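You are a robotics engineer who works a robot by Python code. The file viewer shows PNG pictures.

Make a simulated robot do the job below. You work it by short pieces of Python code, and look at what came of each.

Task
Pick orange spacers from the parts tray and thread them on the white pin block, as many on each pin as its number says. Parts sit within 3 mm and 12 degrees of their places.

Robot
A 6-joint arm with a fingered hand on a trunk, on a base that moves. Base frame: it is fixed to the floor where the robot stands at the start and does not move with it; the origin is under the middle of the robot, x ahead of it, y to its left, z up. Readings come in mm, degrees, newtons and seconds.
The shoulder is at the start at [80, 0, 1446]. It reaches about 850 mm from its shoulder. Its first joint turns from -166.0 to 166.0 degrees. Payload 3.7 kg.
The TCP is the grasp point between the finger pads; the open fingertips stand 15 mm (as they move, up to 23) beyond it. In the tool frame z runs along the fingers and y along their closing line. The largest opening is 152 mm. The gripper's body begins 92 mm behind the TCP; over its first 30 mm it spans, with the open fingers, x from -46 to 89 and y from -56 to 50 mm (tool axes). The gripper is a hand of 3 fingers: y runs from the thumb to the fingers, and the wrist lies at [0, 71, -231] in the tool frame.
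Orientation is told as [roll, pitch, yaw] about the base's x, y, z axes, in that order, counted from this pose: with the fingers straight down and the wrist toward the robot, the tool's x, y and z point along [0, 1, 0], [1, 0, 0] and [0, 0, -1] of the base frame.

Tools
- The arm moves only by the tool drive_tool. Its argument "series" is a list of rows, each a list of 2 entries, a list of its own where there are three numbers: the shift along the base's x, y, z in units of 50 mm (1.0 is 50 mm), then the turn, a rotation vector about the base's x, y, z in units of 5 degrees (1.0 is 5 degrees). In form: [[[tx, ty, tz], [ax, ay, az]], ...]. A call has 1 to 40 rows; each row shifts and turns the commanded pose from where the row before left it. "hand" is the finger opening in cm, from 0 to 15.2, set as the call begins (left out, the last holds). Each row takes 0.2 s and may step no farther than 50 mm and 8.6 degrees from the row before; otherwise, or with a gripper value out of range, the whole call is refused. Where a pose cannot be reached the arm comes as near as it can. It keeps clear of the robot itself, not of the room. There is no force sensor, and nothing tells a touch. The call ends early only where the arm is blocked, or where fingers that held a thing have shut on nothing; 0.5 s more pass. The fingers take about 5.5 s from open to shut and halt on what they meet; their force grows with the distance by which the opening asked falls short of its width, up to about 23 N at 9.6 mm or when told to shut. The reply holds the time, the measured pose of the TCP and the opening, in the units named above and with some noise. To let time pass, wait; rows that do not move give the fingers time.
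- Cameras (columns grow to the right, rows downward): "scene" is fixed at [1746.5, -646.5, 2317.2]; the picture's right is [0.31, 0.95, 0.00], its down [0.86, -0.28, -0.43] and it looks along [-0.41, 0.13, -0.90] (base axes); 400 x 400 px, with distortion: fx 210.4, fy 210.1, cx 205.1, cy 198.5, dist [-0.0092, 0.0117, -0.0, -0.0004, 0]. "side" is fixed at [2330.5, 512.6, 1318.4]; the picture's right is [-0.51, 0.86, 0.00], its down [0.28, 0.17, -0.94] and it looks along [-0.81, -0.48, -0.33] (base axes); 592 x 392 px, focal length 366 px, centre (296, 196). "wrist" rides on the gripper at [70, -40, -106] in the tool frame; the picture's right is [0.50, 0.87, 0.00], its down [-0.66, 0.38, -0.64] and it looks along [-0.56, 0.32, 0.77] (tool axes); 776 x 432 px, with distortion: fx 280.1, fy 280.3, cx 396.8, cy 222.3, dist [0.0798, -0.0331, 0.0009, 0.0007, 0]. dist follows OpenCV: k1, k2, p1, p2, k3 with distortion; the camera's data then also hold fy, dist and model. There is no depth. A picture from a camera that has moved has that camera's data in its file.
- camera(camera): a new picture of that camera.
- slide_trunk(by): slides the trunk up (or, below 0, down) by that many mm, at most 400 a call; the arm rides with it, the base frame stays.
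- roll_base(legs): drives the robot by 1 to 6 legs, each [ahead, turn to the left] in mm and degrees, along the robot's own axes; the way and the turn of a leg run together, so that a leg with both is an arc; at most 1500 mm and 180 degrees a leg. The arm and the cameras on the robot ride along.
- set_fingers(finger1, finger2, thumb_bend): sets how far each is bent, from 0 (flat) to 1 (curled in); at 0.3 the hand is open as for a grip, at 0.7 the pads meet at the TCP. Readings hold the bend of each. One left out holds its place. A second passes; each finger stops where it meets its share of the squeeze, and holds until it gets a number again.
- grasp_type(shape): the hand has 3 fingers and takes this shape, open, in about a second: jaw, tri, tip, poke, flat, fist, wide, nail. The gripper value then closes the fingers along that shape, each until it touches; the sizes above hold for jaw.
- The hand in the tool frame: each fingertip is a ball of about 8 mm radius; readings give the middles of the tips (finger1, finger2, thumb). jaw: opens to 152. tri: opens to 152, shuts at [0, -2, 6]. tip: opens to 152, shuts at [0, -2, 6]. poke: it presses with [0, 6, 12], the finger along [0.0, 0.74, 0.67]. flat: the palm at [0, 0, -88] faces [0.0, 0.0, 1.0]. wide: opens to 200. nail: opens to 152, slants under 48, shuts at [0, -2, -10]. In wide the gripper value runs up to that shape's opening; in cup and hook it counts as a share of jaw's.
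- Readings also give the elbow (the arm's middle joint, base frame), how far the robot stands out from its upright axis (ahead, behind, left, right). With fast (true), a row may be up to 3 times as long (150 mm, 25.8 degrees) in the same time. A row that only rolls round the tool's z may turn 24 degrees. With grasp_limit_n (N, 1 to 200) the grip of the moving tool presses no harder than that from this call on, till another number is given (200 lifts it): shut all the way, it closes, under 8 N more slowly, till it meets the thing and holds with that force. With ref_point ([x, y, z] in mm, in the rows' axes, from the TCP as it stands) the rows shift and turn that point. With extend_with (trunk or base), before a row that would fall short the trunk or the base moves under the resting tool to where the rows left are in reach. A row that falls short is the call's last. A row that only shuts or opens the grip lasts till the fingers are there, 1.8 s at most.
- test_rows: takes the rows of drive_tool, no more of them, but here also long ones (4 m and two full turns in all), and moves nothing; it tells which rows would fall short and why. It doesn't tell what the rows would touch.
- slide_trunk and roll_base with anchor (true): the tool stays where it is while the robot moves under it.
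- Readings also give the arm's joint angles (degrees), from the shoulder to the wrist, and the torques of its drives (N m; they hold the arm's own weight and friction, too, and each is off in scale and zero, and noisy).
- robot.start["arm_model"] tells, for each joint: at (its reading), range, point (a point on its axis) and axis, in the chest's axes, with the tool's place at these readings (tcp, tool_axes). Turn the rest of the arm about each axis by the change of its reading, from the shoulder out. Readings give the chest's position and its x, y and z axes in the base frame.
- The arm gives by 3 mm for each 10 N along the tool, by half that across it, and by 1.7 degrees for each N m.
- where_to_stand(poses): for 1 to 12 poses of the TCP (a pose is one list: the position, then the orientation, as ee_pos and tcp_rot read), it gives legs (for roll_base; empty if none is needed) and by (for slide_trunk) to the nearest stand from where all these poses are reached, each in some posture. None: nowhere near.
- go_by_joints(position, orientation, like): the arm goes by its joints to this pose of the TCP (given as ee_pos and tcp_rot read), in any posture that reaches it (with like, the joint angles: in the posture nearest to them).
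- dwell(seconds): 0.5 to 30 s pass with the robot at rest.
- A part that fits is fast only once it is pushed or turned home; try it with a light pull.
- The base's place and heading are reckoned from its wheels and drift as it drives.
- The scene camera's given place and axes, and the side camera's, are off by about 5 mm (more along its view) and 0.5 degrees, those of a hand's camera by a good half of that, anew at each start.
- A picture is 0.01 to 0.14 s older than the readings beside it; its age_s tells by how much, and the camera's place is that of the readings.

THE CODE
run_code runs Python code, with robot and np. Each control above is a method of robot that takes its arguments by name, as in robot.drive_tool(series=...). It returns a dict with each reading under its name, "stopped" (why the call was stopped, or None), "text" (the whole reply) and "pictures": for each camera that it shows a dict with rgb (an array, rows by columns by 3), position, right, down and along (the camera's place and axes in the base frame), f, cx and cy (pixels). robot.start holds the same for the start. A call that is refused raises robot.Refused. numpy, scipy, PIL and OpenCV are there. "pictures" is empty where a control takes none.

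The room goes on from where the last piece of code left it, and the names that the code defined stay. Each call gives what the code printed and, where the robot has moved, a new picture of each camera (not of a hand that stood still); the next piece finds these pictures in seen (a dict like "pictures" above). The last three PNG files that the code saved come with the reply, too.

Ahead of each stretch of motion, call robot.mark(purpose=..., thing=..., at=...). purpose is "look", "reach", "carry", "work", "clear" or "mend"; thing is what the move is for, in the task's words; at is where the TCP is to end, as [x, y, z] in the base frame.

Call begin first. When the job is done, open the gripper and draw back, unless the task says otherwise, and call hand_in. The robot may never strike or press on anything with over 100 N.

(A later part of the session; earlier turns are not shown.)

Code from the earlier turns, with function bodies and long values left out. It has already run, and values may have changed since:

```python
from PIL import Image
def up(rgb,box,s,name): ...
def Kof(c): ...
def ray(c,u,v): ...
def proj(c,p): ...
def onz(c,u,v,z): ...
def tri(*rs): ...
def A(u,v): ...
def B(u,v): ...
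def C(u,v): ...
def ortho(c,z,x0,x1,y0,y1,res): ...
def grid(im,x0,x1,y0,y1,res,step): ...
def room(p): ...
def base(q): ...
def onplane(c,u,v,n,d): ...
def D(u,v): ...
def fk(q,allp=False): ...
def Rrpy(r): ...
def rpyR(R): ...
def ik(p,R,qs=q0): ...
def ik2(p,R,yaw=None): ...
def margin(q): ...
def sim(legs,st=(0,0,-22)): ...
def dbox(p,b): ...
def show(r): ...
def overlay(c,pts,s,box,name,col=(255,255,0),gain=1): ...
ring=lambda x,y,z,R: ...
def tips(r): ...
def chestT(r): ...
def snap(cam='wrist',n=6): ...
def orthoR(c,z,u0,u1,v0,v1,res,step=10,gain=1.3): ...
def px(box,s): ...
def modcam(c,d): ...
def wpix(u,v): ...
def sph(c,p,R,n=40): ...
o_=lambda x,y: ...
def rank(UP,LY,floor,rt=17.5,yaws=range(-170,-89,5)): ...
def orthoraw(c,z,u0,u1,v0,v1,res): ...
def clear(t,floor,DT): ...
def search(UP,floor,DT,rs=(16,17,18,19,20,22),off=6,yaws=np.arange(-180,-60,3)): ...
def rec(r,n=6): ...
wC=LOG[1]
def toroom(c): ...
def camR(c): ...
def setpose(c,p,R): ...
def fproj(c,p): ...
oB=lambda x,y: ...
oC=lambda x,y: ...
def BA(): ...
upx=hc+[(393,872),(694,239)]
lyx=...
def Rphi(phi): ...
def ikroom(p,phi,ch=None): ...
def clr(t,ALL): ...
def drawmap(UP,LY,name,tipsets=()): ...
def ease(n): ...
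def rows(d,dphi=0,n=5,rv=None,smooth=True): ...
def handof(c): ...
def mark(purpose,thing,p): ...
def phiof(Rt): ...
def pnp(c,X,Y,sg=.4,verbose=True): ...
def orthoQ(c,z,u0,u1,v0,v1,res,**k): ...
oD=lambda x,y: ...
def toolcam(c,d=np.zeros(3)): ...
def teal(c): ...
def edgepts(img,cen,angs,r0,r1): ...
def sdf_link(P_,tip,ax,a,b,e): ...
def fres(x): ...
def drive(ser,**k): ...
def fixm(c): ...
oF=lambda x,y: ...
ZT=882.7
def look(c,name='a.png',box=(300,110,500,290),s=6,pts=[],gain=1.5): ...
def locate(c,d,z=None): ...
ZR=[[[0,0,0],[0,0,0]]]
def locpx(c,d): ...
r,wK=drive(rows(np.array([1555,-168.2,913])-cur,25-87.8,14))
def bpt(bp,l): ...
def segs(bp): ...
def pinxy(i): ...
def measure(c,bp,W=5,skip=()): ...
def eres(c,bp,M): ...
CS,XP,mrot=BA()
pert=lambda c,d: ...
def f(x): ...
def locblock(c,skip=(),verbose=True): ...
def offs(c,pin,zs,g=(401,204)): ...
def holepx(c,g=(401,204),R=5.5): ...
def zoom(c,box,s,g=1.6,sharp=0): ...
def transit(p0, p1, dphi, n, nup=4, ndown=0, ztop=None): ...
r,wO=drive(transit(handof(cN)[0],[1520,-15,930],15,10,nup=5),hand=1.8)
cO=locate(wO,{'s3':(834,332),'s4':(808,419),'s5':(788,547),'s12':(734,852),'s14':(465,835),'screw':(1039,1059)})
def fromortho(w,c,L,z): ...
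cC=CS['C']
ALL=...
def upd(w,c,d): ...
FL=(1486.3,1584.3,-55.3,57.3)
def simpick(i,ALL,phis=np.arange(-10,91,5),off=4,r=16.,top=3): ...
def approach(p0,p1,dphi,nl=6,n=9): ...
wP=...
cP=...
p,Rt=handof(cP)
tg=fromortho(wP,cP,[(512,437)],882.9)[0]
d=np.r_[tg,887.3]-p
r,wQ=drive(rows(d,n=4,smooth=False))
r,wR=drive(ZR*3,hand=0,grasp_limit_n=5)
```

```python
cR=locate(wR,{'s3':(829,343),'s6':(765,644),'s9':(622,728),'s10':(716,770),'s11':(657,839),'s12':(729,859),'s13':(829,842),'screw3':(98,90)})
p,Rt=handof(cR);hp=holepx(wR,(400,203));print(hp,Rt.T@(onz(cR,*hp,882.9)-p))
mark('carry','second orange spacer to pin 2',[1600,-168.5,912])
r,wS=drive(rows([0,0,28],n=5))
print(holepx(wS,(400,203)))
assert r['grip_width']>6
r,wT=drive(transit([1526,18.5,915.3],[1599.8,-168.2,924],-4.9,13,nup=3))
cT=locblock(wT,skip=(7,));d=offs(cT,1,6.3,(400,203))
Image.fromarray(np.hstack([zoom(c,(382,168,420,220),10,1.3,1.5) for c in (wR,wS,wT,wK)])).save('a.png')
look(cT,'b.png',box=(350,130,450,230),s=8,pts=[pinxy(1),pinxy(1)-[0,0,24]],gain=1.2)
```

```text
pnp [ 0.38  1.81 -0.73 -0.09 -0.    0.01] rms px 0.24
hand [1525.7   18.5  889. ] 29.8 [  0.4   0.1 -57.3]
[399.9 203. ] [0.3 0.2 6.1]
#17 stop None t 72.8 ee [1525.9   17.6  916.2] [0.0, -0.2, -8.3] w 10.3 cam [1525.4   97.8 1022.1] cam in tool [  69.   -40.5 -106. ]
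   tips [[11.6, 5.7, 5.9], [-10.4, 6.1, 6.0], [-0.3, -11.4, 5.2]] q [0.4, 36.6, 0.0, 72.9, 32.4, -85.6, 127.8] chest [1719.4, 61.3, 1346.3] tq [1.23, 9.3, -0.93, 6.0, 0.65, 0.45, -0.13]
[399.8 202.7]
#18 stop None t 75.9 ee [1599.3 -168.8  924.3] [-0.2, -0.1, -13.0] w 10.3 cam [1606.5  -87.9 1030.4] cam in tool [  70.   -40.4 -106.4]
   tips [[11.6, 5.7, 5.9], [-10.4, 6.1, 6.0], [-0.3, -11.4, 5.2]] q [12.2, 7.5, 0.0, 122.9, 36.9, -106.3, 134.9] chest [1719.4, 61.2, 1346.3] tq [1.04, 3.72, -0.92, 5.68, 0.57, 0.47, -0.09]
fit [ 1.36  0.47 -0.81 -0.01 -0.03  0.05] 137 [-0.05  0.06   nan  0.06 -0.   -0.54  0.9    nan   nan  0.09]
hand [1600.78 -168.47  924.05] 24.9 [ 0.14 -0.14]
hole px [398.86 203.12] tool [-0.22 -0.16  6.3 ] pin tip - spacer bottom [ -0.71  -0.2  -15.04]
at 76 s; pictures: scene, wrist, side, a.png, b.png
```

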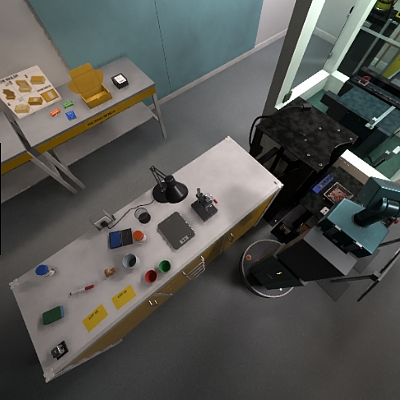

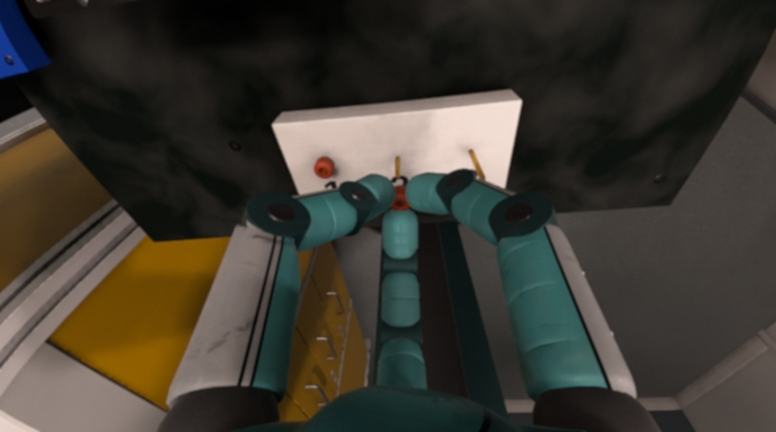

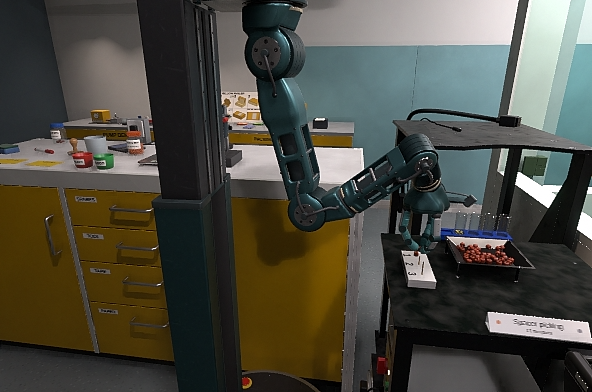

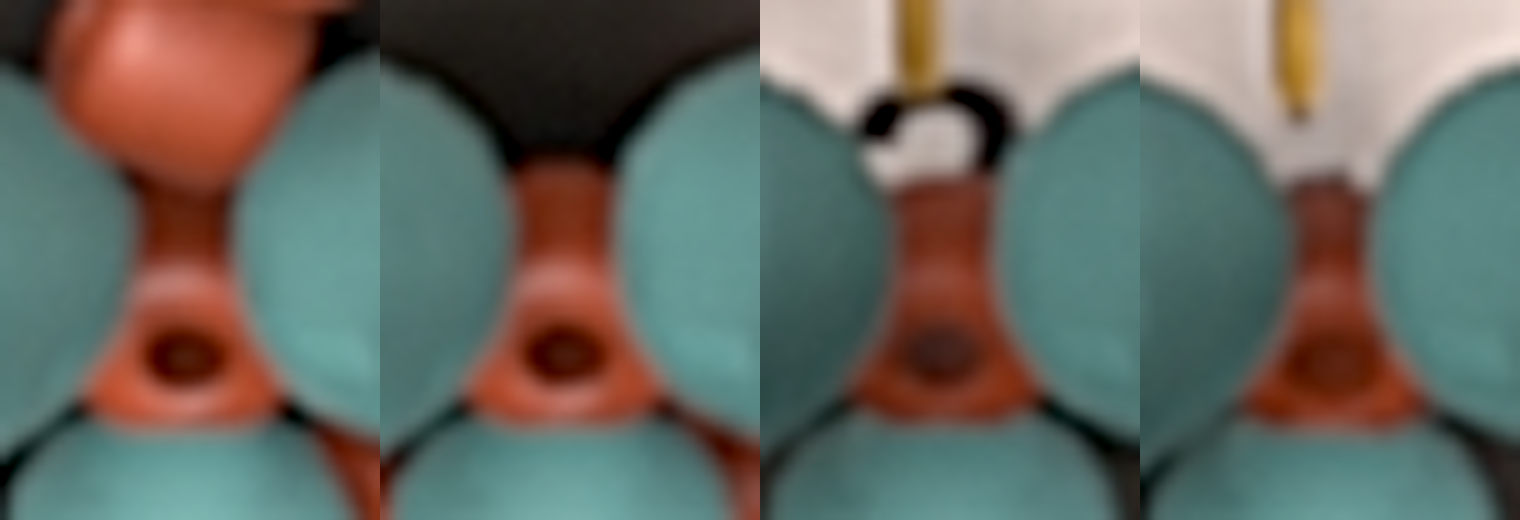

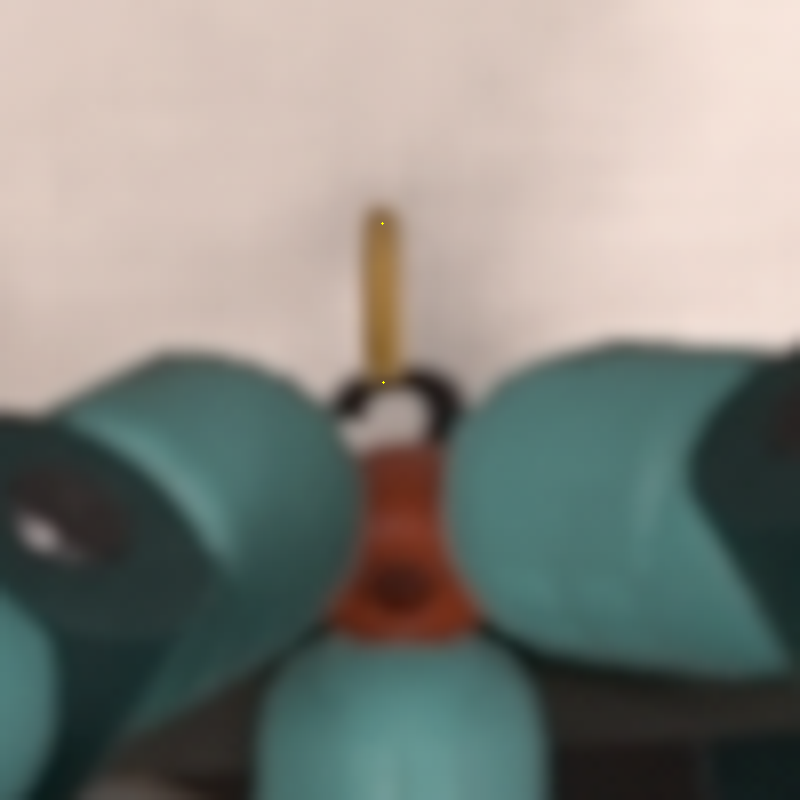

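```python
BIAS=np.array([0,.5,0])
def offs2(c,pin,hp,zs=6.1):
    ht=onz(toolcam(c),*hp,zs);p,Rt=handof(c);bot=p+Rt@(ht+[0,0,10]);d=pinxy(pin)+BIAS-bot
    with np.printoptions(precision=2): print('hole now',holepx(c,hp),'pin tip - spacer bottom',d)
    return d
def strip(cs,name='a.png'): Image.fromarray(np.hstack([zoom(c,(382,155,420,220),10,1.3,1.2) for c in cs])).save(name)
HP=(399.7,202.9)
d=offs2(cT,1,HP)
r,wU=drive(rows(d+[0,0,2.5],n=5))
cU=locblock(wU,skip=(7,));d=offs2(cU,1,HP)
strip([wT,wU])
```

```text
hole now [398.86 203.12] pin tip - spacer bottom [ -1.15   0.06 -15.24]
#19 stop None t 77.2 ee [1597.5 -169.5  910.7] [-0.2, -0.1, -13.0] w 10.3 cam [1605.4  -88.2 1016.4] cam in tool [  70.7  -39.9 -106. ]
   tips [[11.6, 5.7, 5.9], [-10.4, 6.1, 6.0], [-0.3, -11.4, 5.2]] q [11.9, 6.4, 0.0, 121.0, 36.2, -103.8, 133.3] chest [1719.4, 61.3, 1346.3] tq [1.2, 3.22, -0.89, 5.65, 0.61, 0.59, -0.16]
fit [ 0.7   1.42 -0.5   0.   -0.01 -0.1 ] 130 [-0.03  0.06   nan  0.07 -0.04 -0.63  0.99   nan   nan -0.05]
hand [1599.23 -167.96  910.43] 24.9 [ 0.21 -0.18]
hole now [398.96 203.05] pin tip - spacer bottom [ 0.38 -0.44 -1.61]
at 77 s; pictures: scene, wrist, side, a.png
```

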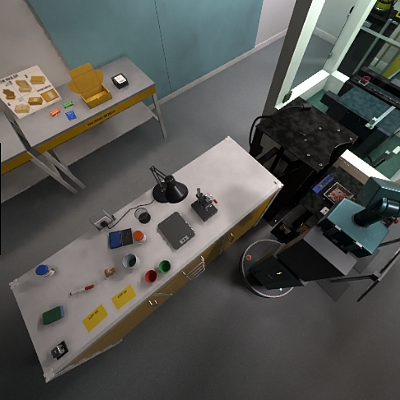

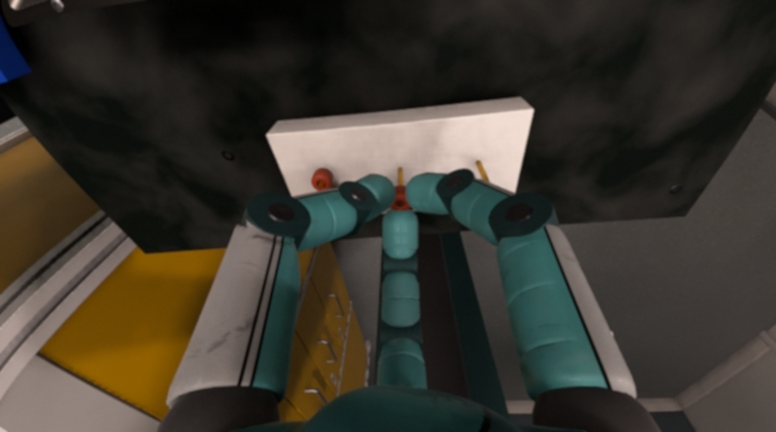

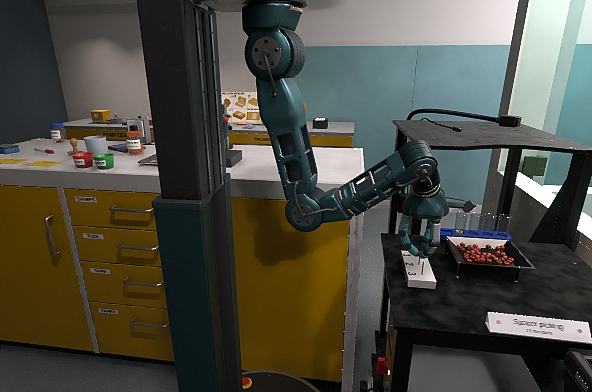

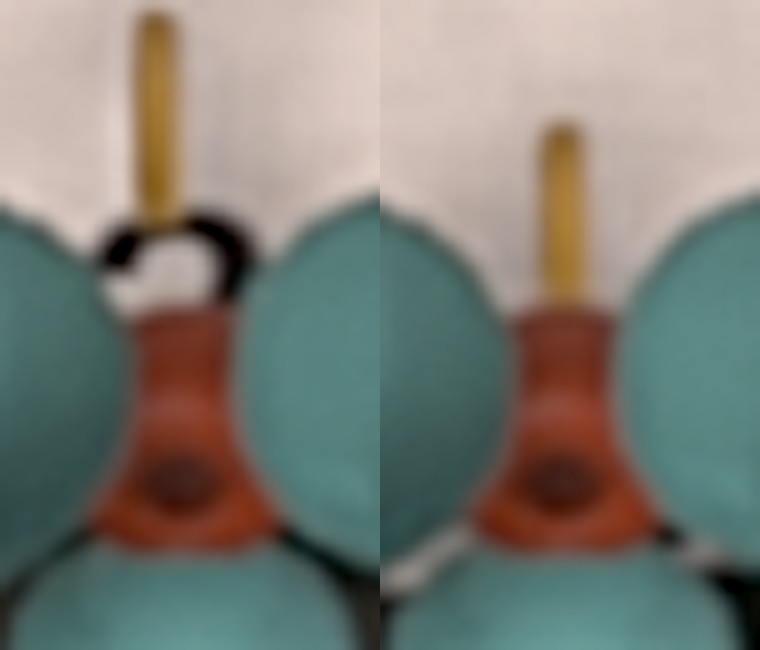

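```python
mark('work','thread the second orange spacer on pin 2',[1599.6,-168.3,887])
r,wV=drive(rows([0,-.2,-5.5],n=5,smooth=False))
cV=locblock(wV,skip=(7,));d=offs2(cV,1,HP)
strip([wU,wV])
```

```text
#20 stop None t 78.5 ee [1598.2 -169.2  905.5] [-0.2, -0.1, -13.0] w 10.3 cam [1605.3  -87.8 1011.8] cam in tool [  70.4  -40.7 -106.6]
   tips [[11.6, 5.7, 5.9], [-10.4, 6.1, 6.0], [-0.3, -11.4, 5.2]] q [11.8, 5.9, 0.0, 120.4, 36.1, -102.9, 132.5] chest [1719.4, 61.3, 1346.3] tq [1.39, 3.06, -0.91, 5.45, 0.62, 0.55, -0.15]
fit [ 0.53  0.75 -0.8  -0.   -0.02 -0.09] 123 [-0.01  0.08   nan  0.05 -0.05 -0.59  0.86   nan   nan -0.01]
hand [1599.05 -167.95  905.38] 24.9 [ 0.23 -0.08]
hole now [399.15 202.84] pin tip - spacer bottom [ 0.56 -0.47  3.43]
at 79 s; pictures: scene, wrist, side, a.png
```

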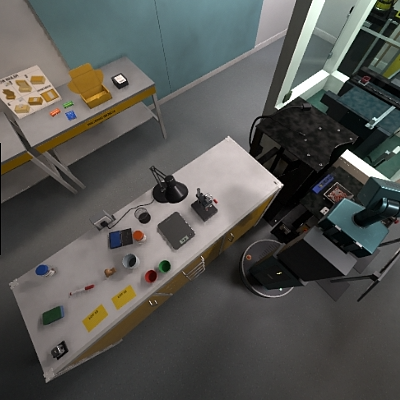

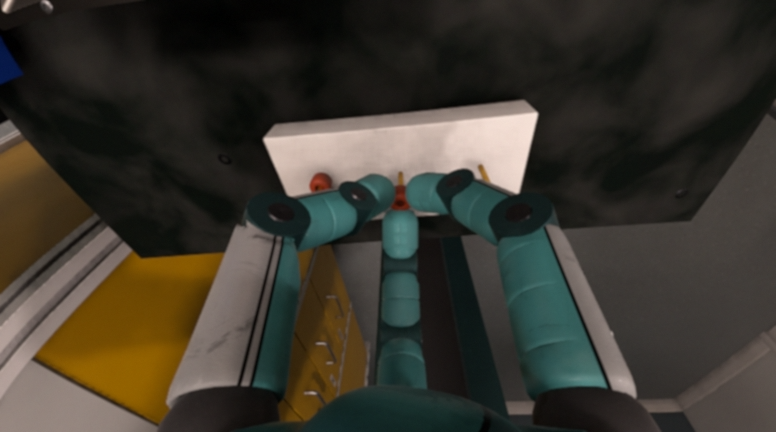

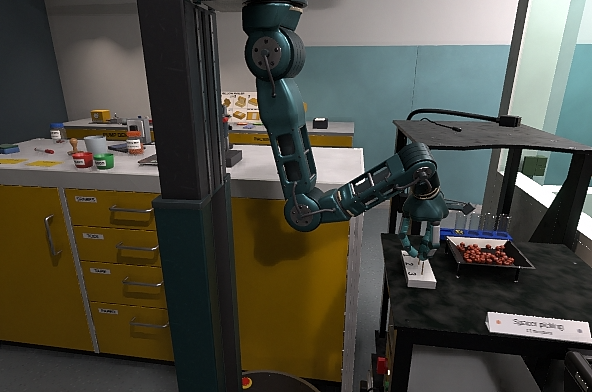

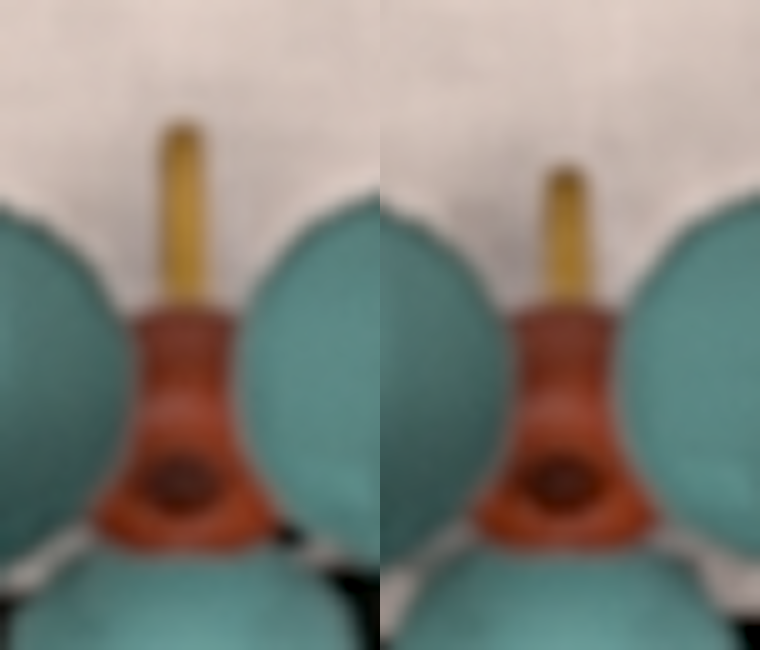

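```python
r,wW=drive(rows([.3,0,-17],n=8))
cW=locblock(wW,skip=(7,));d=offs2(cW,1,HP)
look(cW,box=(350,150,450,250),s=8,pts=[pinxy(1),pinxy(1)-[0,0,d[2]-10]],gain=1.3)
```

```text
#21 stop None t 80.6 ee [1598.1 -169.2  889.6] [-0.2, -0.1, -13.0] w 10.4 cam [1605.5  -87.3  994.5] cam in tool [  71.   -40.7 -105.2]
   tips [[11.6, 5.7, 5.9], [-10.2, 5.9, 5.1], [-0.3, -11.4, 5.2]] q [11.8, 4.6, 0.0, 118.0, 35.7, -99.9, 130.4] chest [1719.4, 61.4, 1346.3] tq [1.14, 2.94, -0.93, 5.84, 0.65, 0.4, -0.1]
fit [ 0.35  0.53 -0.16 -0.04 -0.03 -0.12] 128 [ 0.02 -0.    0.38  0.3  -0.14 -0.59  0.99   nan   nan   nan]
hand [1599.03 -167.85  888.83] 24.9 [ 0.24 -0.15]
hole now [398.74 202.3 ] pin tip - spacer bottom [ 0.58 -0.55 19.99]
at 81 s; pictures: scene, wrist, side, a.png
```

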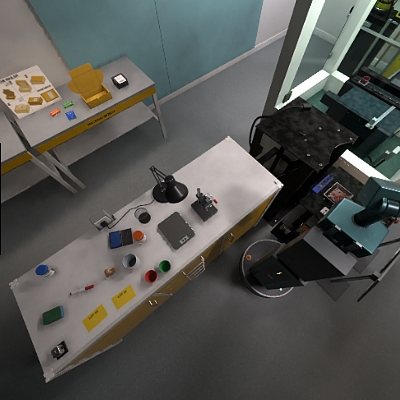

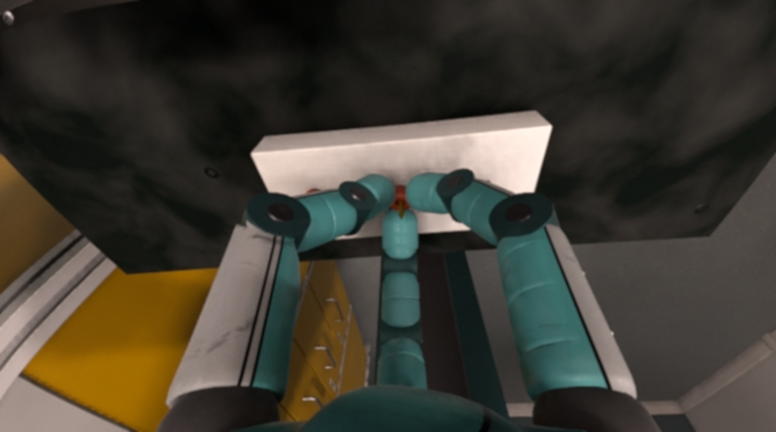

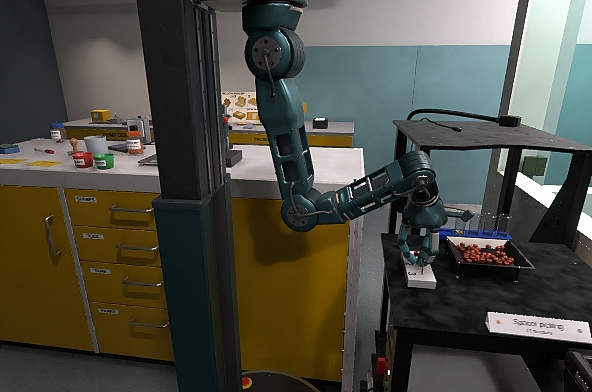

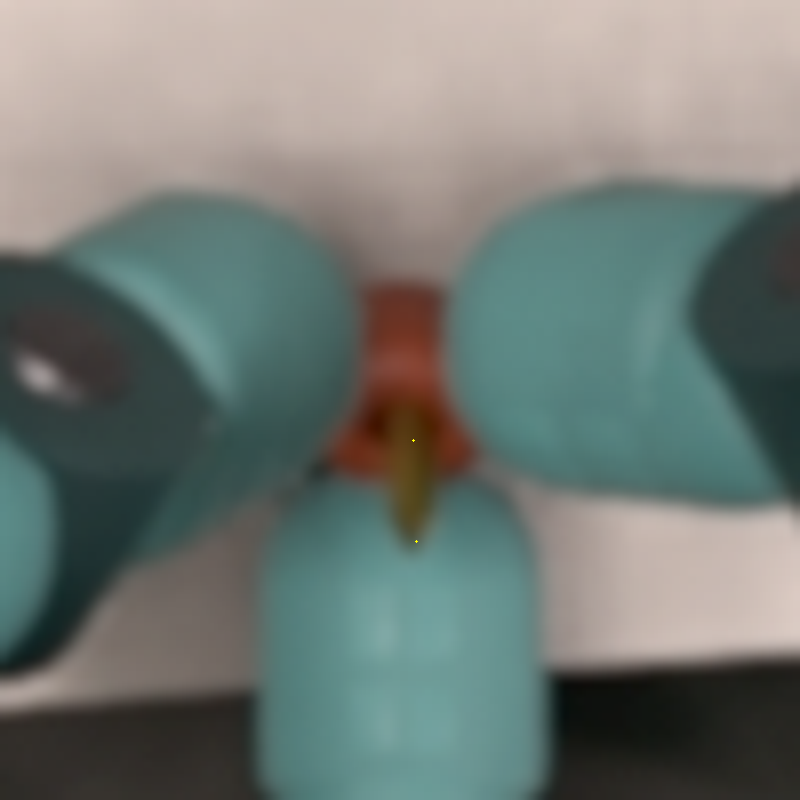

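```python
mark('clear','second orange spacer on pin 2',[1599,-168,925])
r,wX=drive(ZR*2,hand=1.6)
mark('reach','third orange spacer in the parts tray',[1513,-19,889])
r,wY=drive(transit(handof(cW)[0],[1514,-21,928],25,11,nup=6))
strip([wW,wX],'b.png')
Image.fromarray(orthoQ(fixm(wY),ZT,1440,1630,-100,90,1/6,gain=1.6)).save('a.png')
```

```text
#22 stop None t 81.7 ee [1598.1 -169.2  889.7] [-0.2, -0.1, -13.0] w 16.2 cam [1605.5  -87.3  994.6] cam in tool [  71.   -40.7 -105.2]
   tips [[13.6, 8.2, 6.1], [-13.6, 8.0, 6.5], [0.7, -16.8, 6.1]] q [11.8, 4.6, 0.0, 118.0, 35.7, -99.9, 130.4] chest [1719.4, 61.3, 1346.3] tq [1.3, 3.22, -0.91, 6.01, 0.65, 0.5, -0.15]
#23 stop None t 85.1 ee [1513.1  -21.2  927.8] [-0.3, 0.0, 11.8] w 17.3 cam [1485.5   55.8 1033.8] cam in tool [  70.3  -40.9 -106.4]
   tips [[13.9, 7.4, 6.2], [-14.1, 8.3, 6.4], [0.7, -16.8, 6.1]] q [-0.1, 34.4, 0.0, 79.7, 39.3, -100.1, 116.1] chest [1719.5, 61.3, 1346.3] tq [1.16, 8.33, -0.9, 6.36, 0.68, 0.46, -0.13]
at 85 s; pictures: scene, wrist, side, b.png, a.png
```

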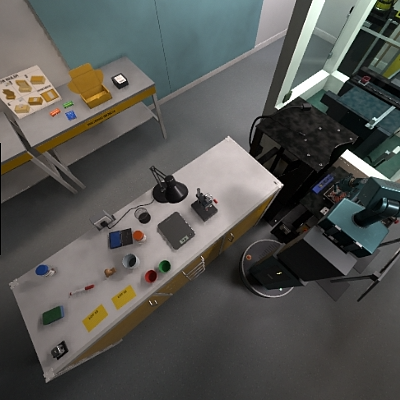

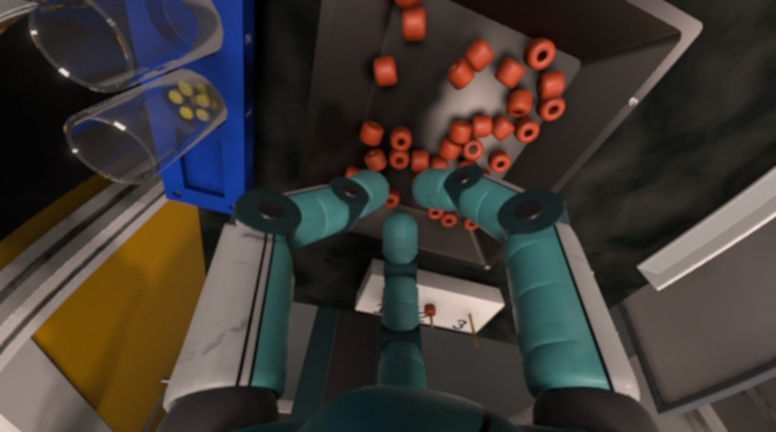

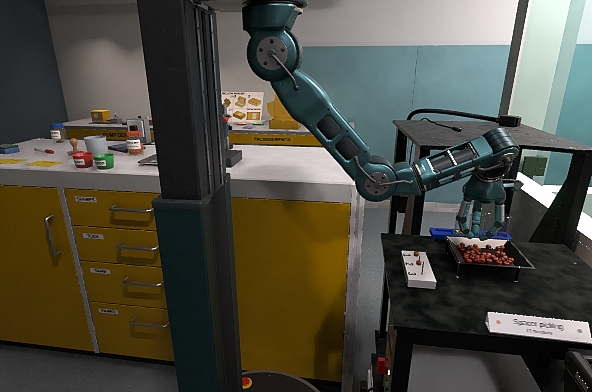

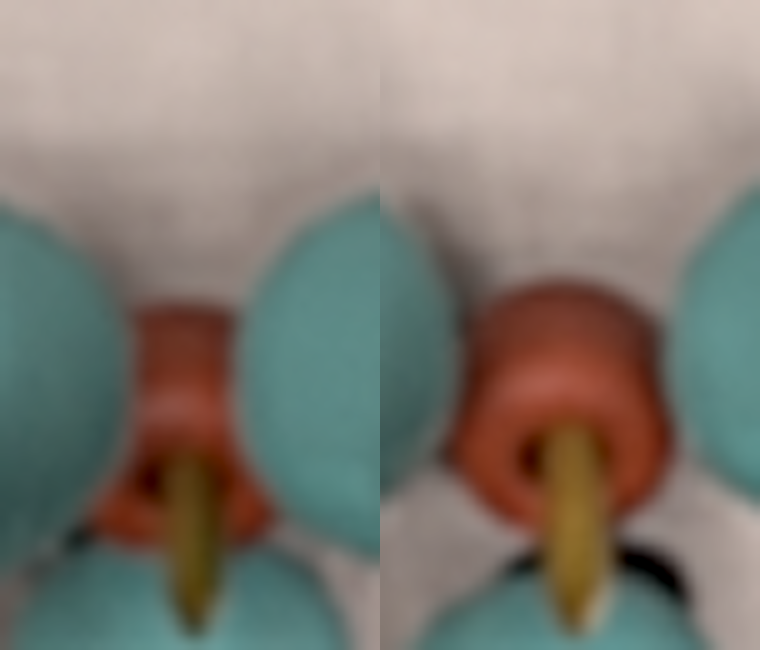

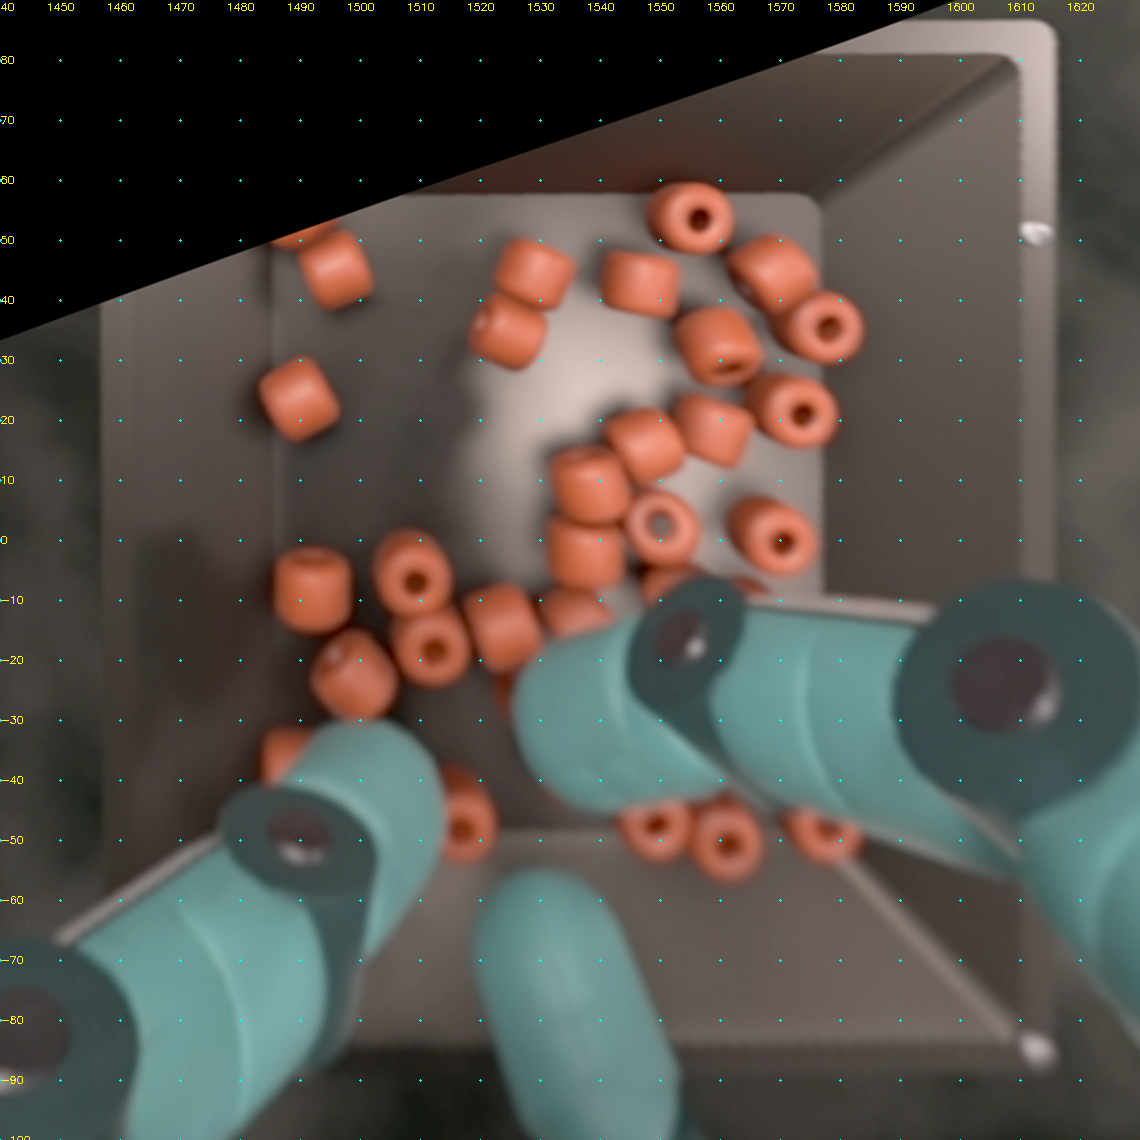

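```python
cY=locate(wY,{'s3':(829,328),'s4':(803,414),'s5':(783,541),'s11':(657,825),'s12':(729,845),'s13':(829,828),'s14':(462,829),'screw':(1037,1049)})
upd(wY,cY,{7:(415,581),8:(434,651),19:(508,332),20:(535,273),24:(645,445),25:(713,430),26:(589,485),27:(585,552),22:(718,346),32:(313,590),33:(354,675),35:(503,627)})
ALL[1]=(9000,0);ALL[2]=(9000,100)
p,Rt=handof(cY)
r,w1=drive(approach(p,np.r_[ALL[8]+[2.7,-.5],899],45-phiof(Rt),nl=4,n=6)+rows([0,0,-5.5],n=7,smooth=False),hand=1.6)
look(w1,'b.png',s=5)
```

```text
pnp [ 0.09 -0.46 -0.16 -0.01  0.03  0.07] rms px 0.16
hand [1513.4  -21.   928.1] 49.9 [  0.2  -0.  -57.3]
7 [1509.4   -6.9] [-0.1 -0.1] | 8 [1512.5  -18.5] [ 0.1 -0.2] | 19 [1526.1   33.9] [5.1 1.8] | 20 [1530.7   43.9] [0.7 0.7] | 24 [1549.4   14.5] [ 7.4 -3.6] | 25 [1561.1   17. ] [3.6 1.4] | 26 [1539.8    7.7] [6.6 0.5] | 27 [1539.1   -3.7] [ 0.9 -0.6] | 22 [1562.    31.4] [0.6 0.2] | 32 [1492.7  -10.1] [ 0.4 -0.1] | 33 [1499.6  -24.6] [ 0.4 -0.3] | 35 [1525.1  -16.5] [0.4 0. ] | 
#24 stop None t 87.9 ee [1514.   -19.4  895. ] [0.3, 0.3, 7.3] w 17.6 cam [1493.9   58.8 1001.7] cam in tool [  71.   -39.8 -106.1]
   tips [[13.9, 7.4, 6.2], [-14.1, 8.3, 6.4], [0.7, -16.8, 6.1]] q [0.0, 31.9, 0.0, 76.7, 37.8, -92.8, 115.6] chest [1719.6, 61.1, 1346.4] tq [0.83, 6.54, -0.91, 4.64, 0.6, 0.19, -0.07]
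at 88 s; pictures: scene, wrist, side, b.png
```

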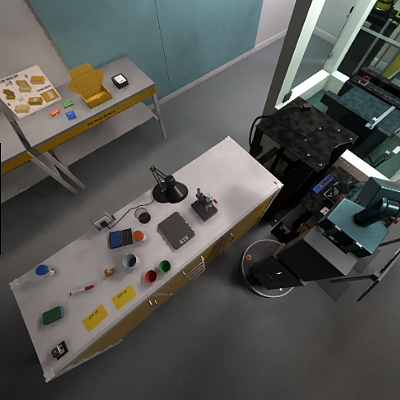

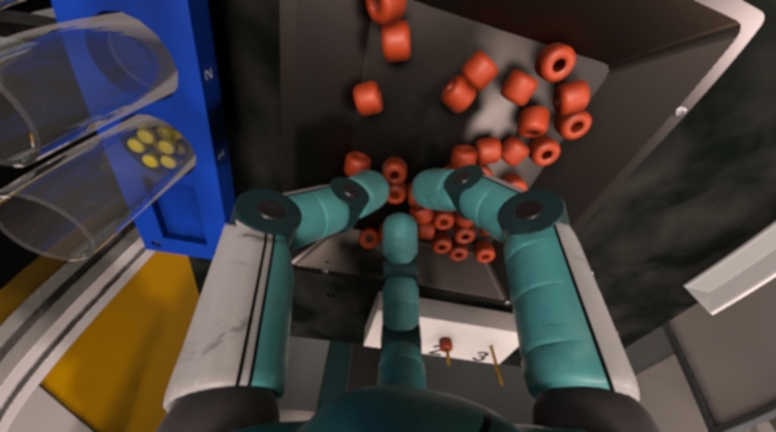

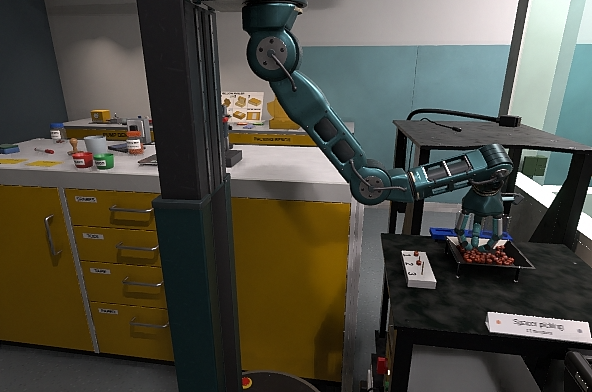

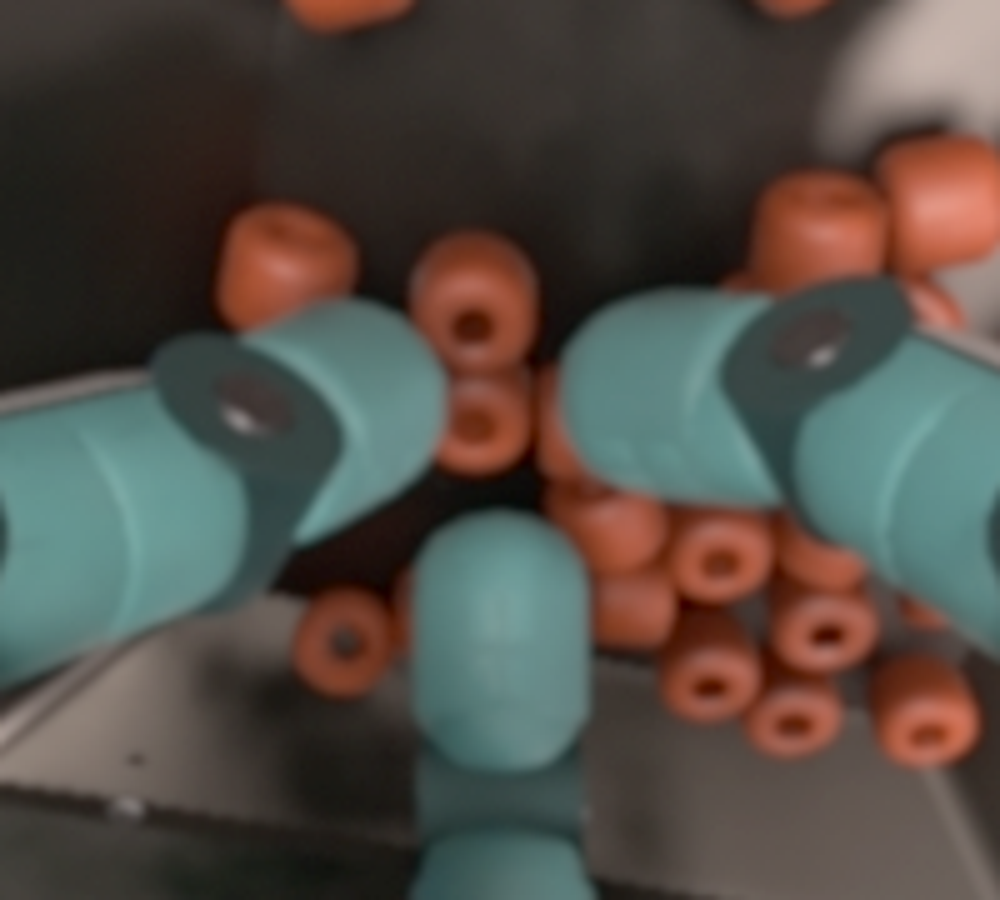

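```python
Image.fromarray(orthoQ(fixm(w1),ZT,1440,1630,-100,90,1/6,gain=1.8)).save('a.png')
s1=snap('side',10);overlay(s1,[],14,(440,225,520,275),'b.png',gain=1.5)
```

```text
at 88 s; pictures: a.png, b.png
```

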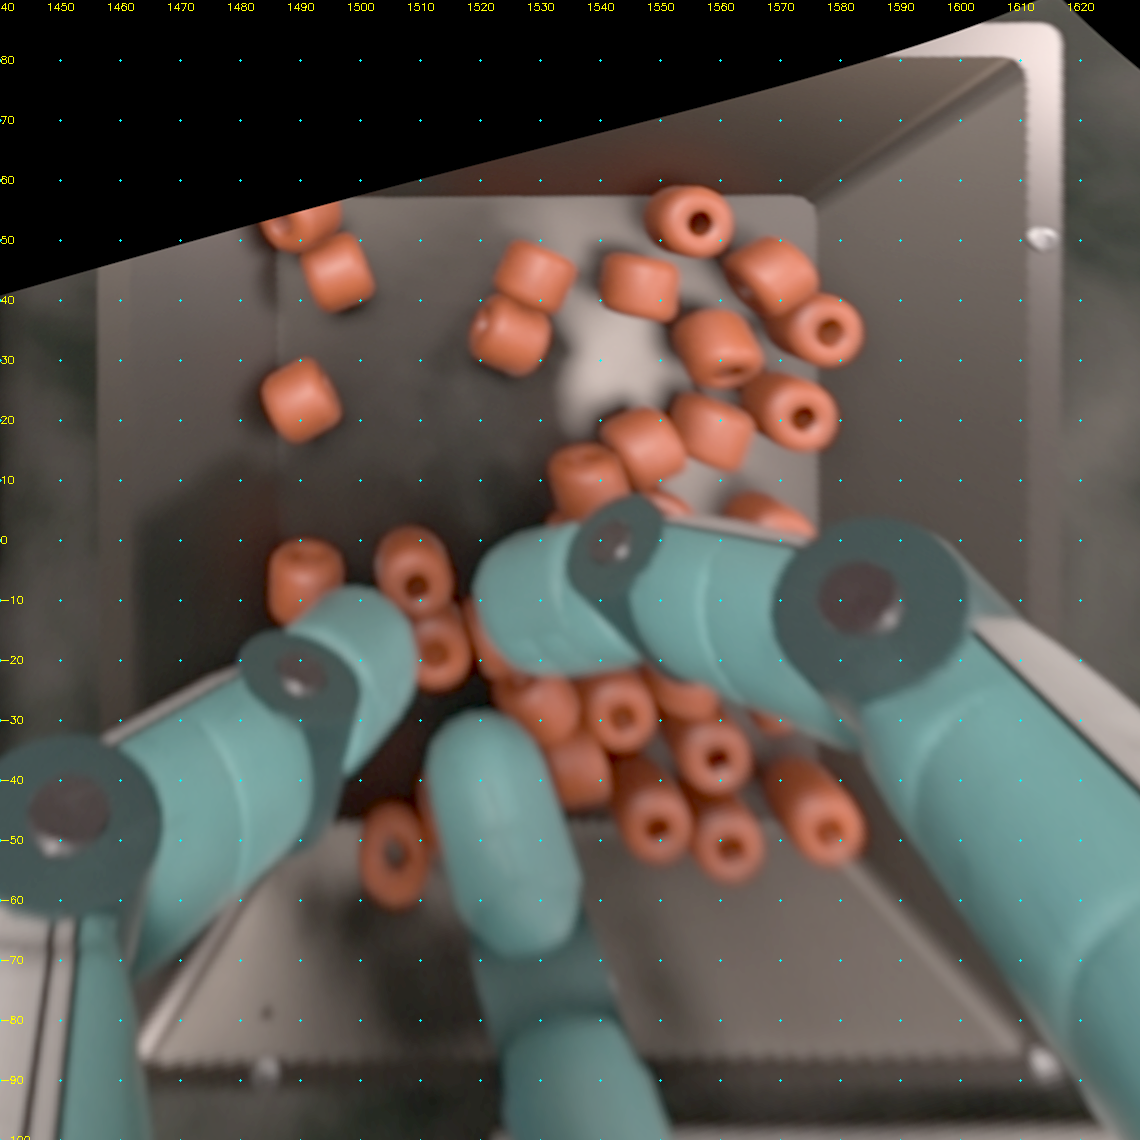

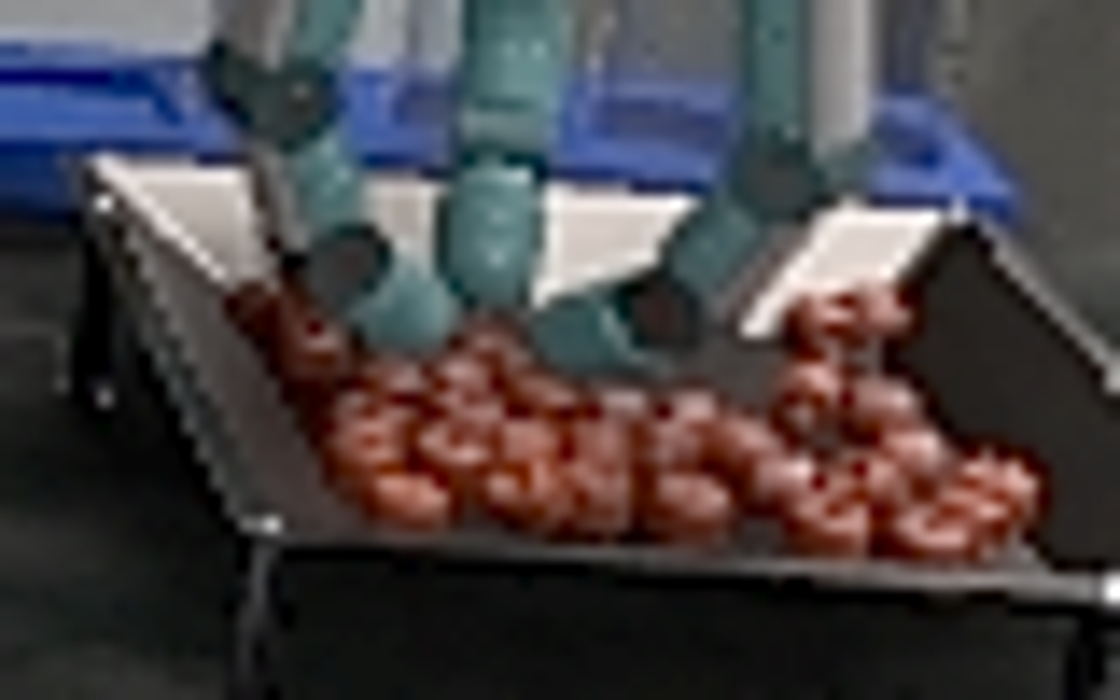

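```python
r,w2=drive(rows([-2,.8,0],7,n=6,smooth=False))
Image.fromarray(orthoQ(fixm(w2),ZT,1440,1630,-100,90,1/6,gain=1.8)).save('a.png')
```

```text
#25 stop None t 89.5 ee [1513.   -18.2  893.6] [0.2, 0.0, 14.1] w 15.6 cam [1482.3   56.3  999.5] cam in tool [  69.9  -40.6 -105.7]
   tips [[13.6, 7.1, 7.0], [-14.1, 8.3, 6.4], [0.7, -16.8, 6.1]] q [0.0, 33.7, 0.0, 73.3, 39.3, -95.9, 109.5] chest [1719.5, 61.2, 1346.3] tq [1.16, 8.61, -0.95, 5.68, 0.83, 0.33, -0.16]
at 90 s; pictures: scene, wrist, side, a.png
```

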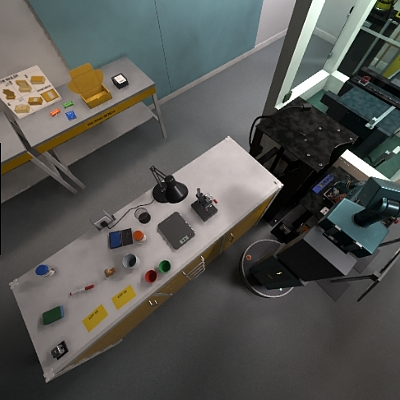

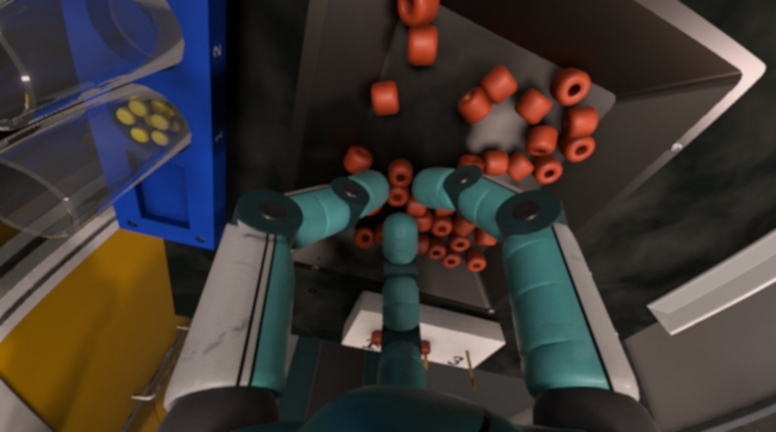

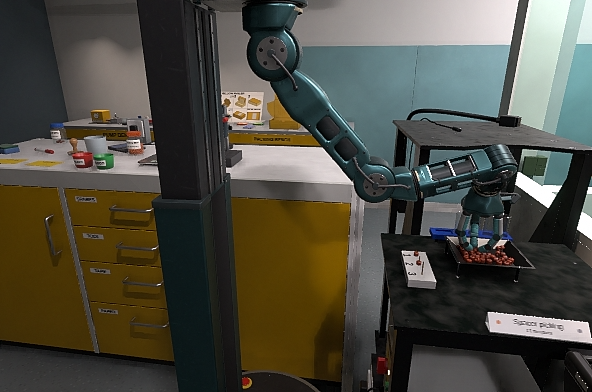

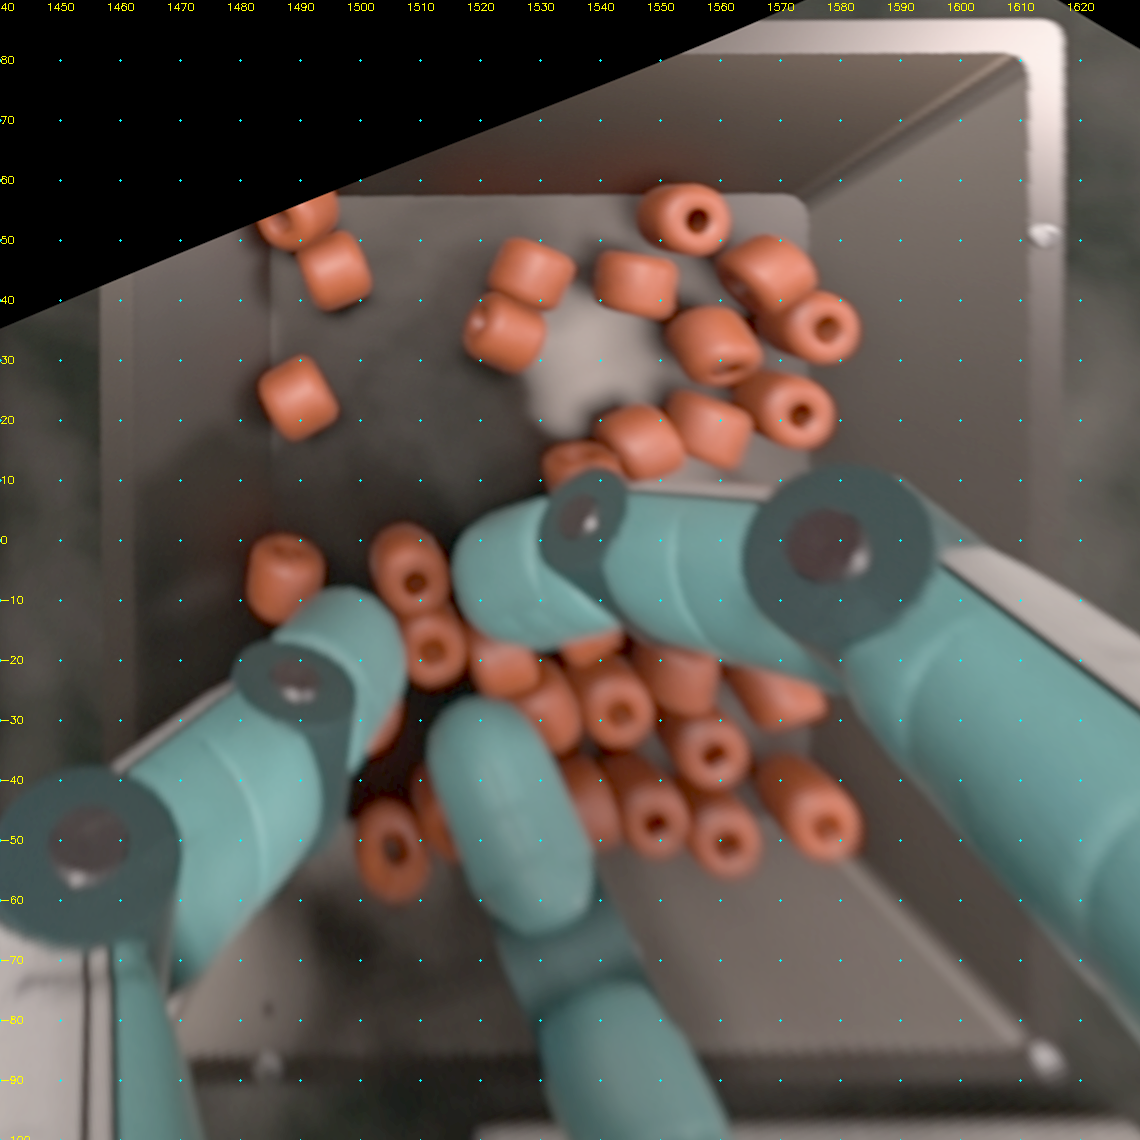

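```python
c2=locate(w2,{'s3':(827,328),'s4':(801,413),'s11':(657,822),'s12':(729,842),'s13':(828,826),'s10':(714,753),'screw':(1045,1057)})
p,Rt=handof(c2);tg=fromortho(w2,c2,[(432,650)],882.9)[0];print(tg)
d=np.r_[tg,888.6]-p;print(d)
r,w3=drive(rows(d,n=6,smooth=False))
print(holepx(w3,(400,203)))
look(w3,s=5)
```

```text
pnp [ 0.09 -0.26  0.45  0.01  0.02  0.03] rms px 0.19
hand [1513.4  -18.4  893.9] 52.3 [  0.2   0.4 -57.3]
[1512.2  -18.5]
[-1.3 -0.1 -5.3]
#26 stop None t 91.2 ee [1511.1  -18.8  889.4] [0.3, 0.1, 14.2] w 15.5 cam [1480.8   55.2  995.6] cam in tool [  69.8  -40.2 -105.8]
   tips [[13.9, 8.1, 5.7], [-14.1, 8.3, 6.4], [0.7, -16.8, 6.1]] q [-0.2, 33.5, 0.0, 72.7, 39.2, -95.1, 109.0] chest [1719.2, 59.7, 1345.0] tq [1.28, 6.68, -0.93, 5.01, 0.58, 0.22, -0.08]
[401.2 202.1]
at 91 s; pictures: scene, wrist, side, a.png
```

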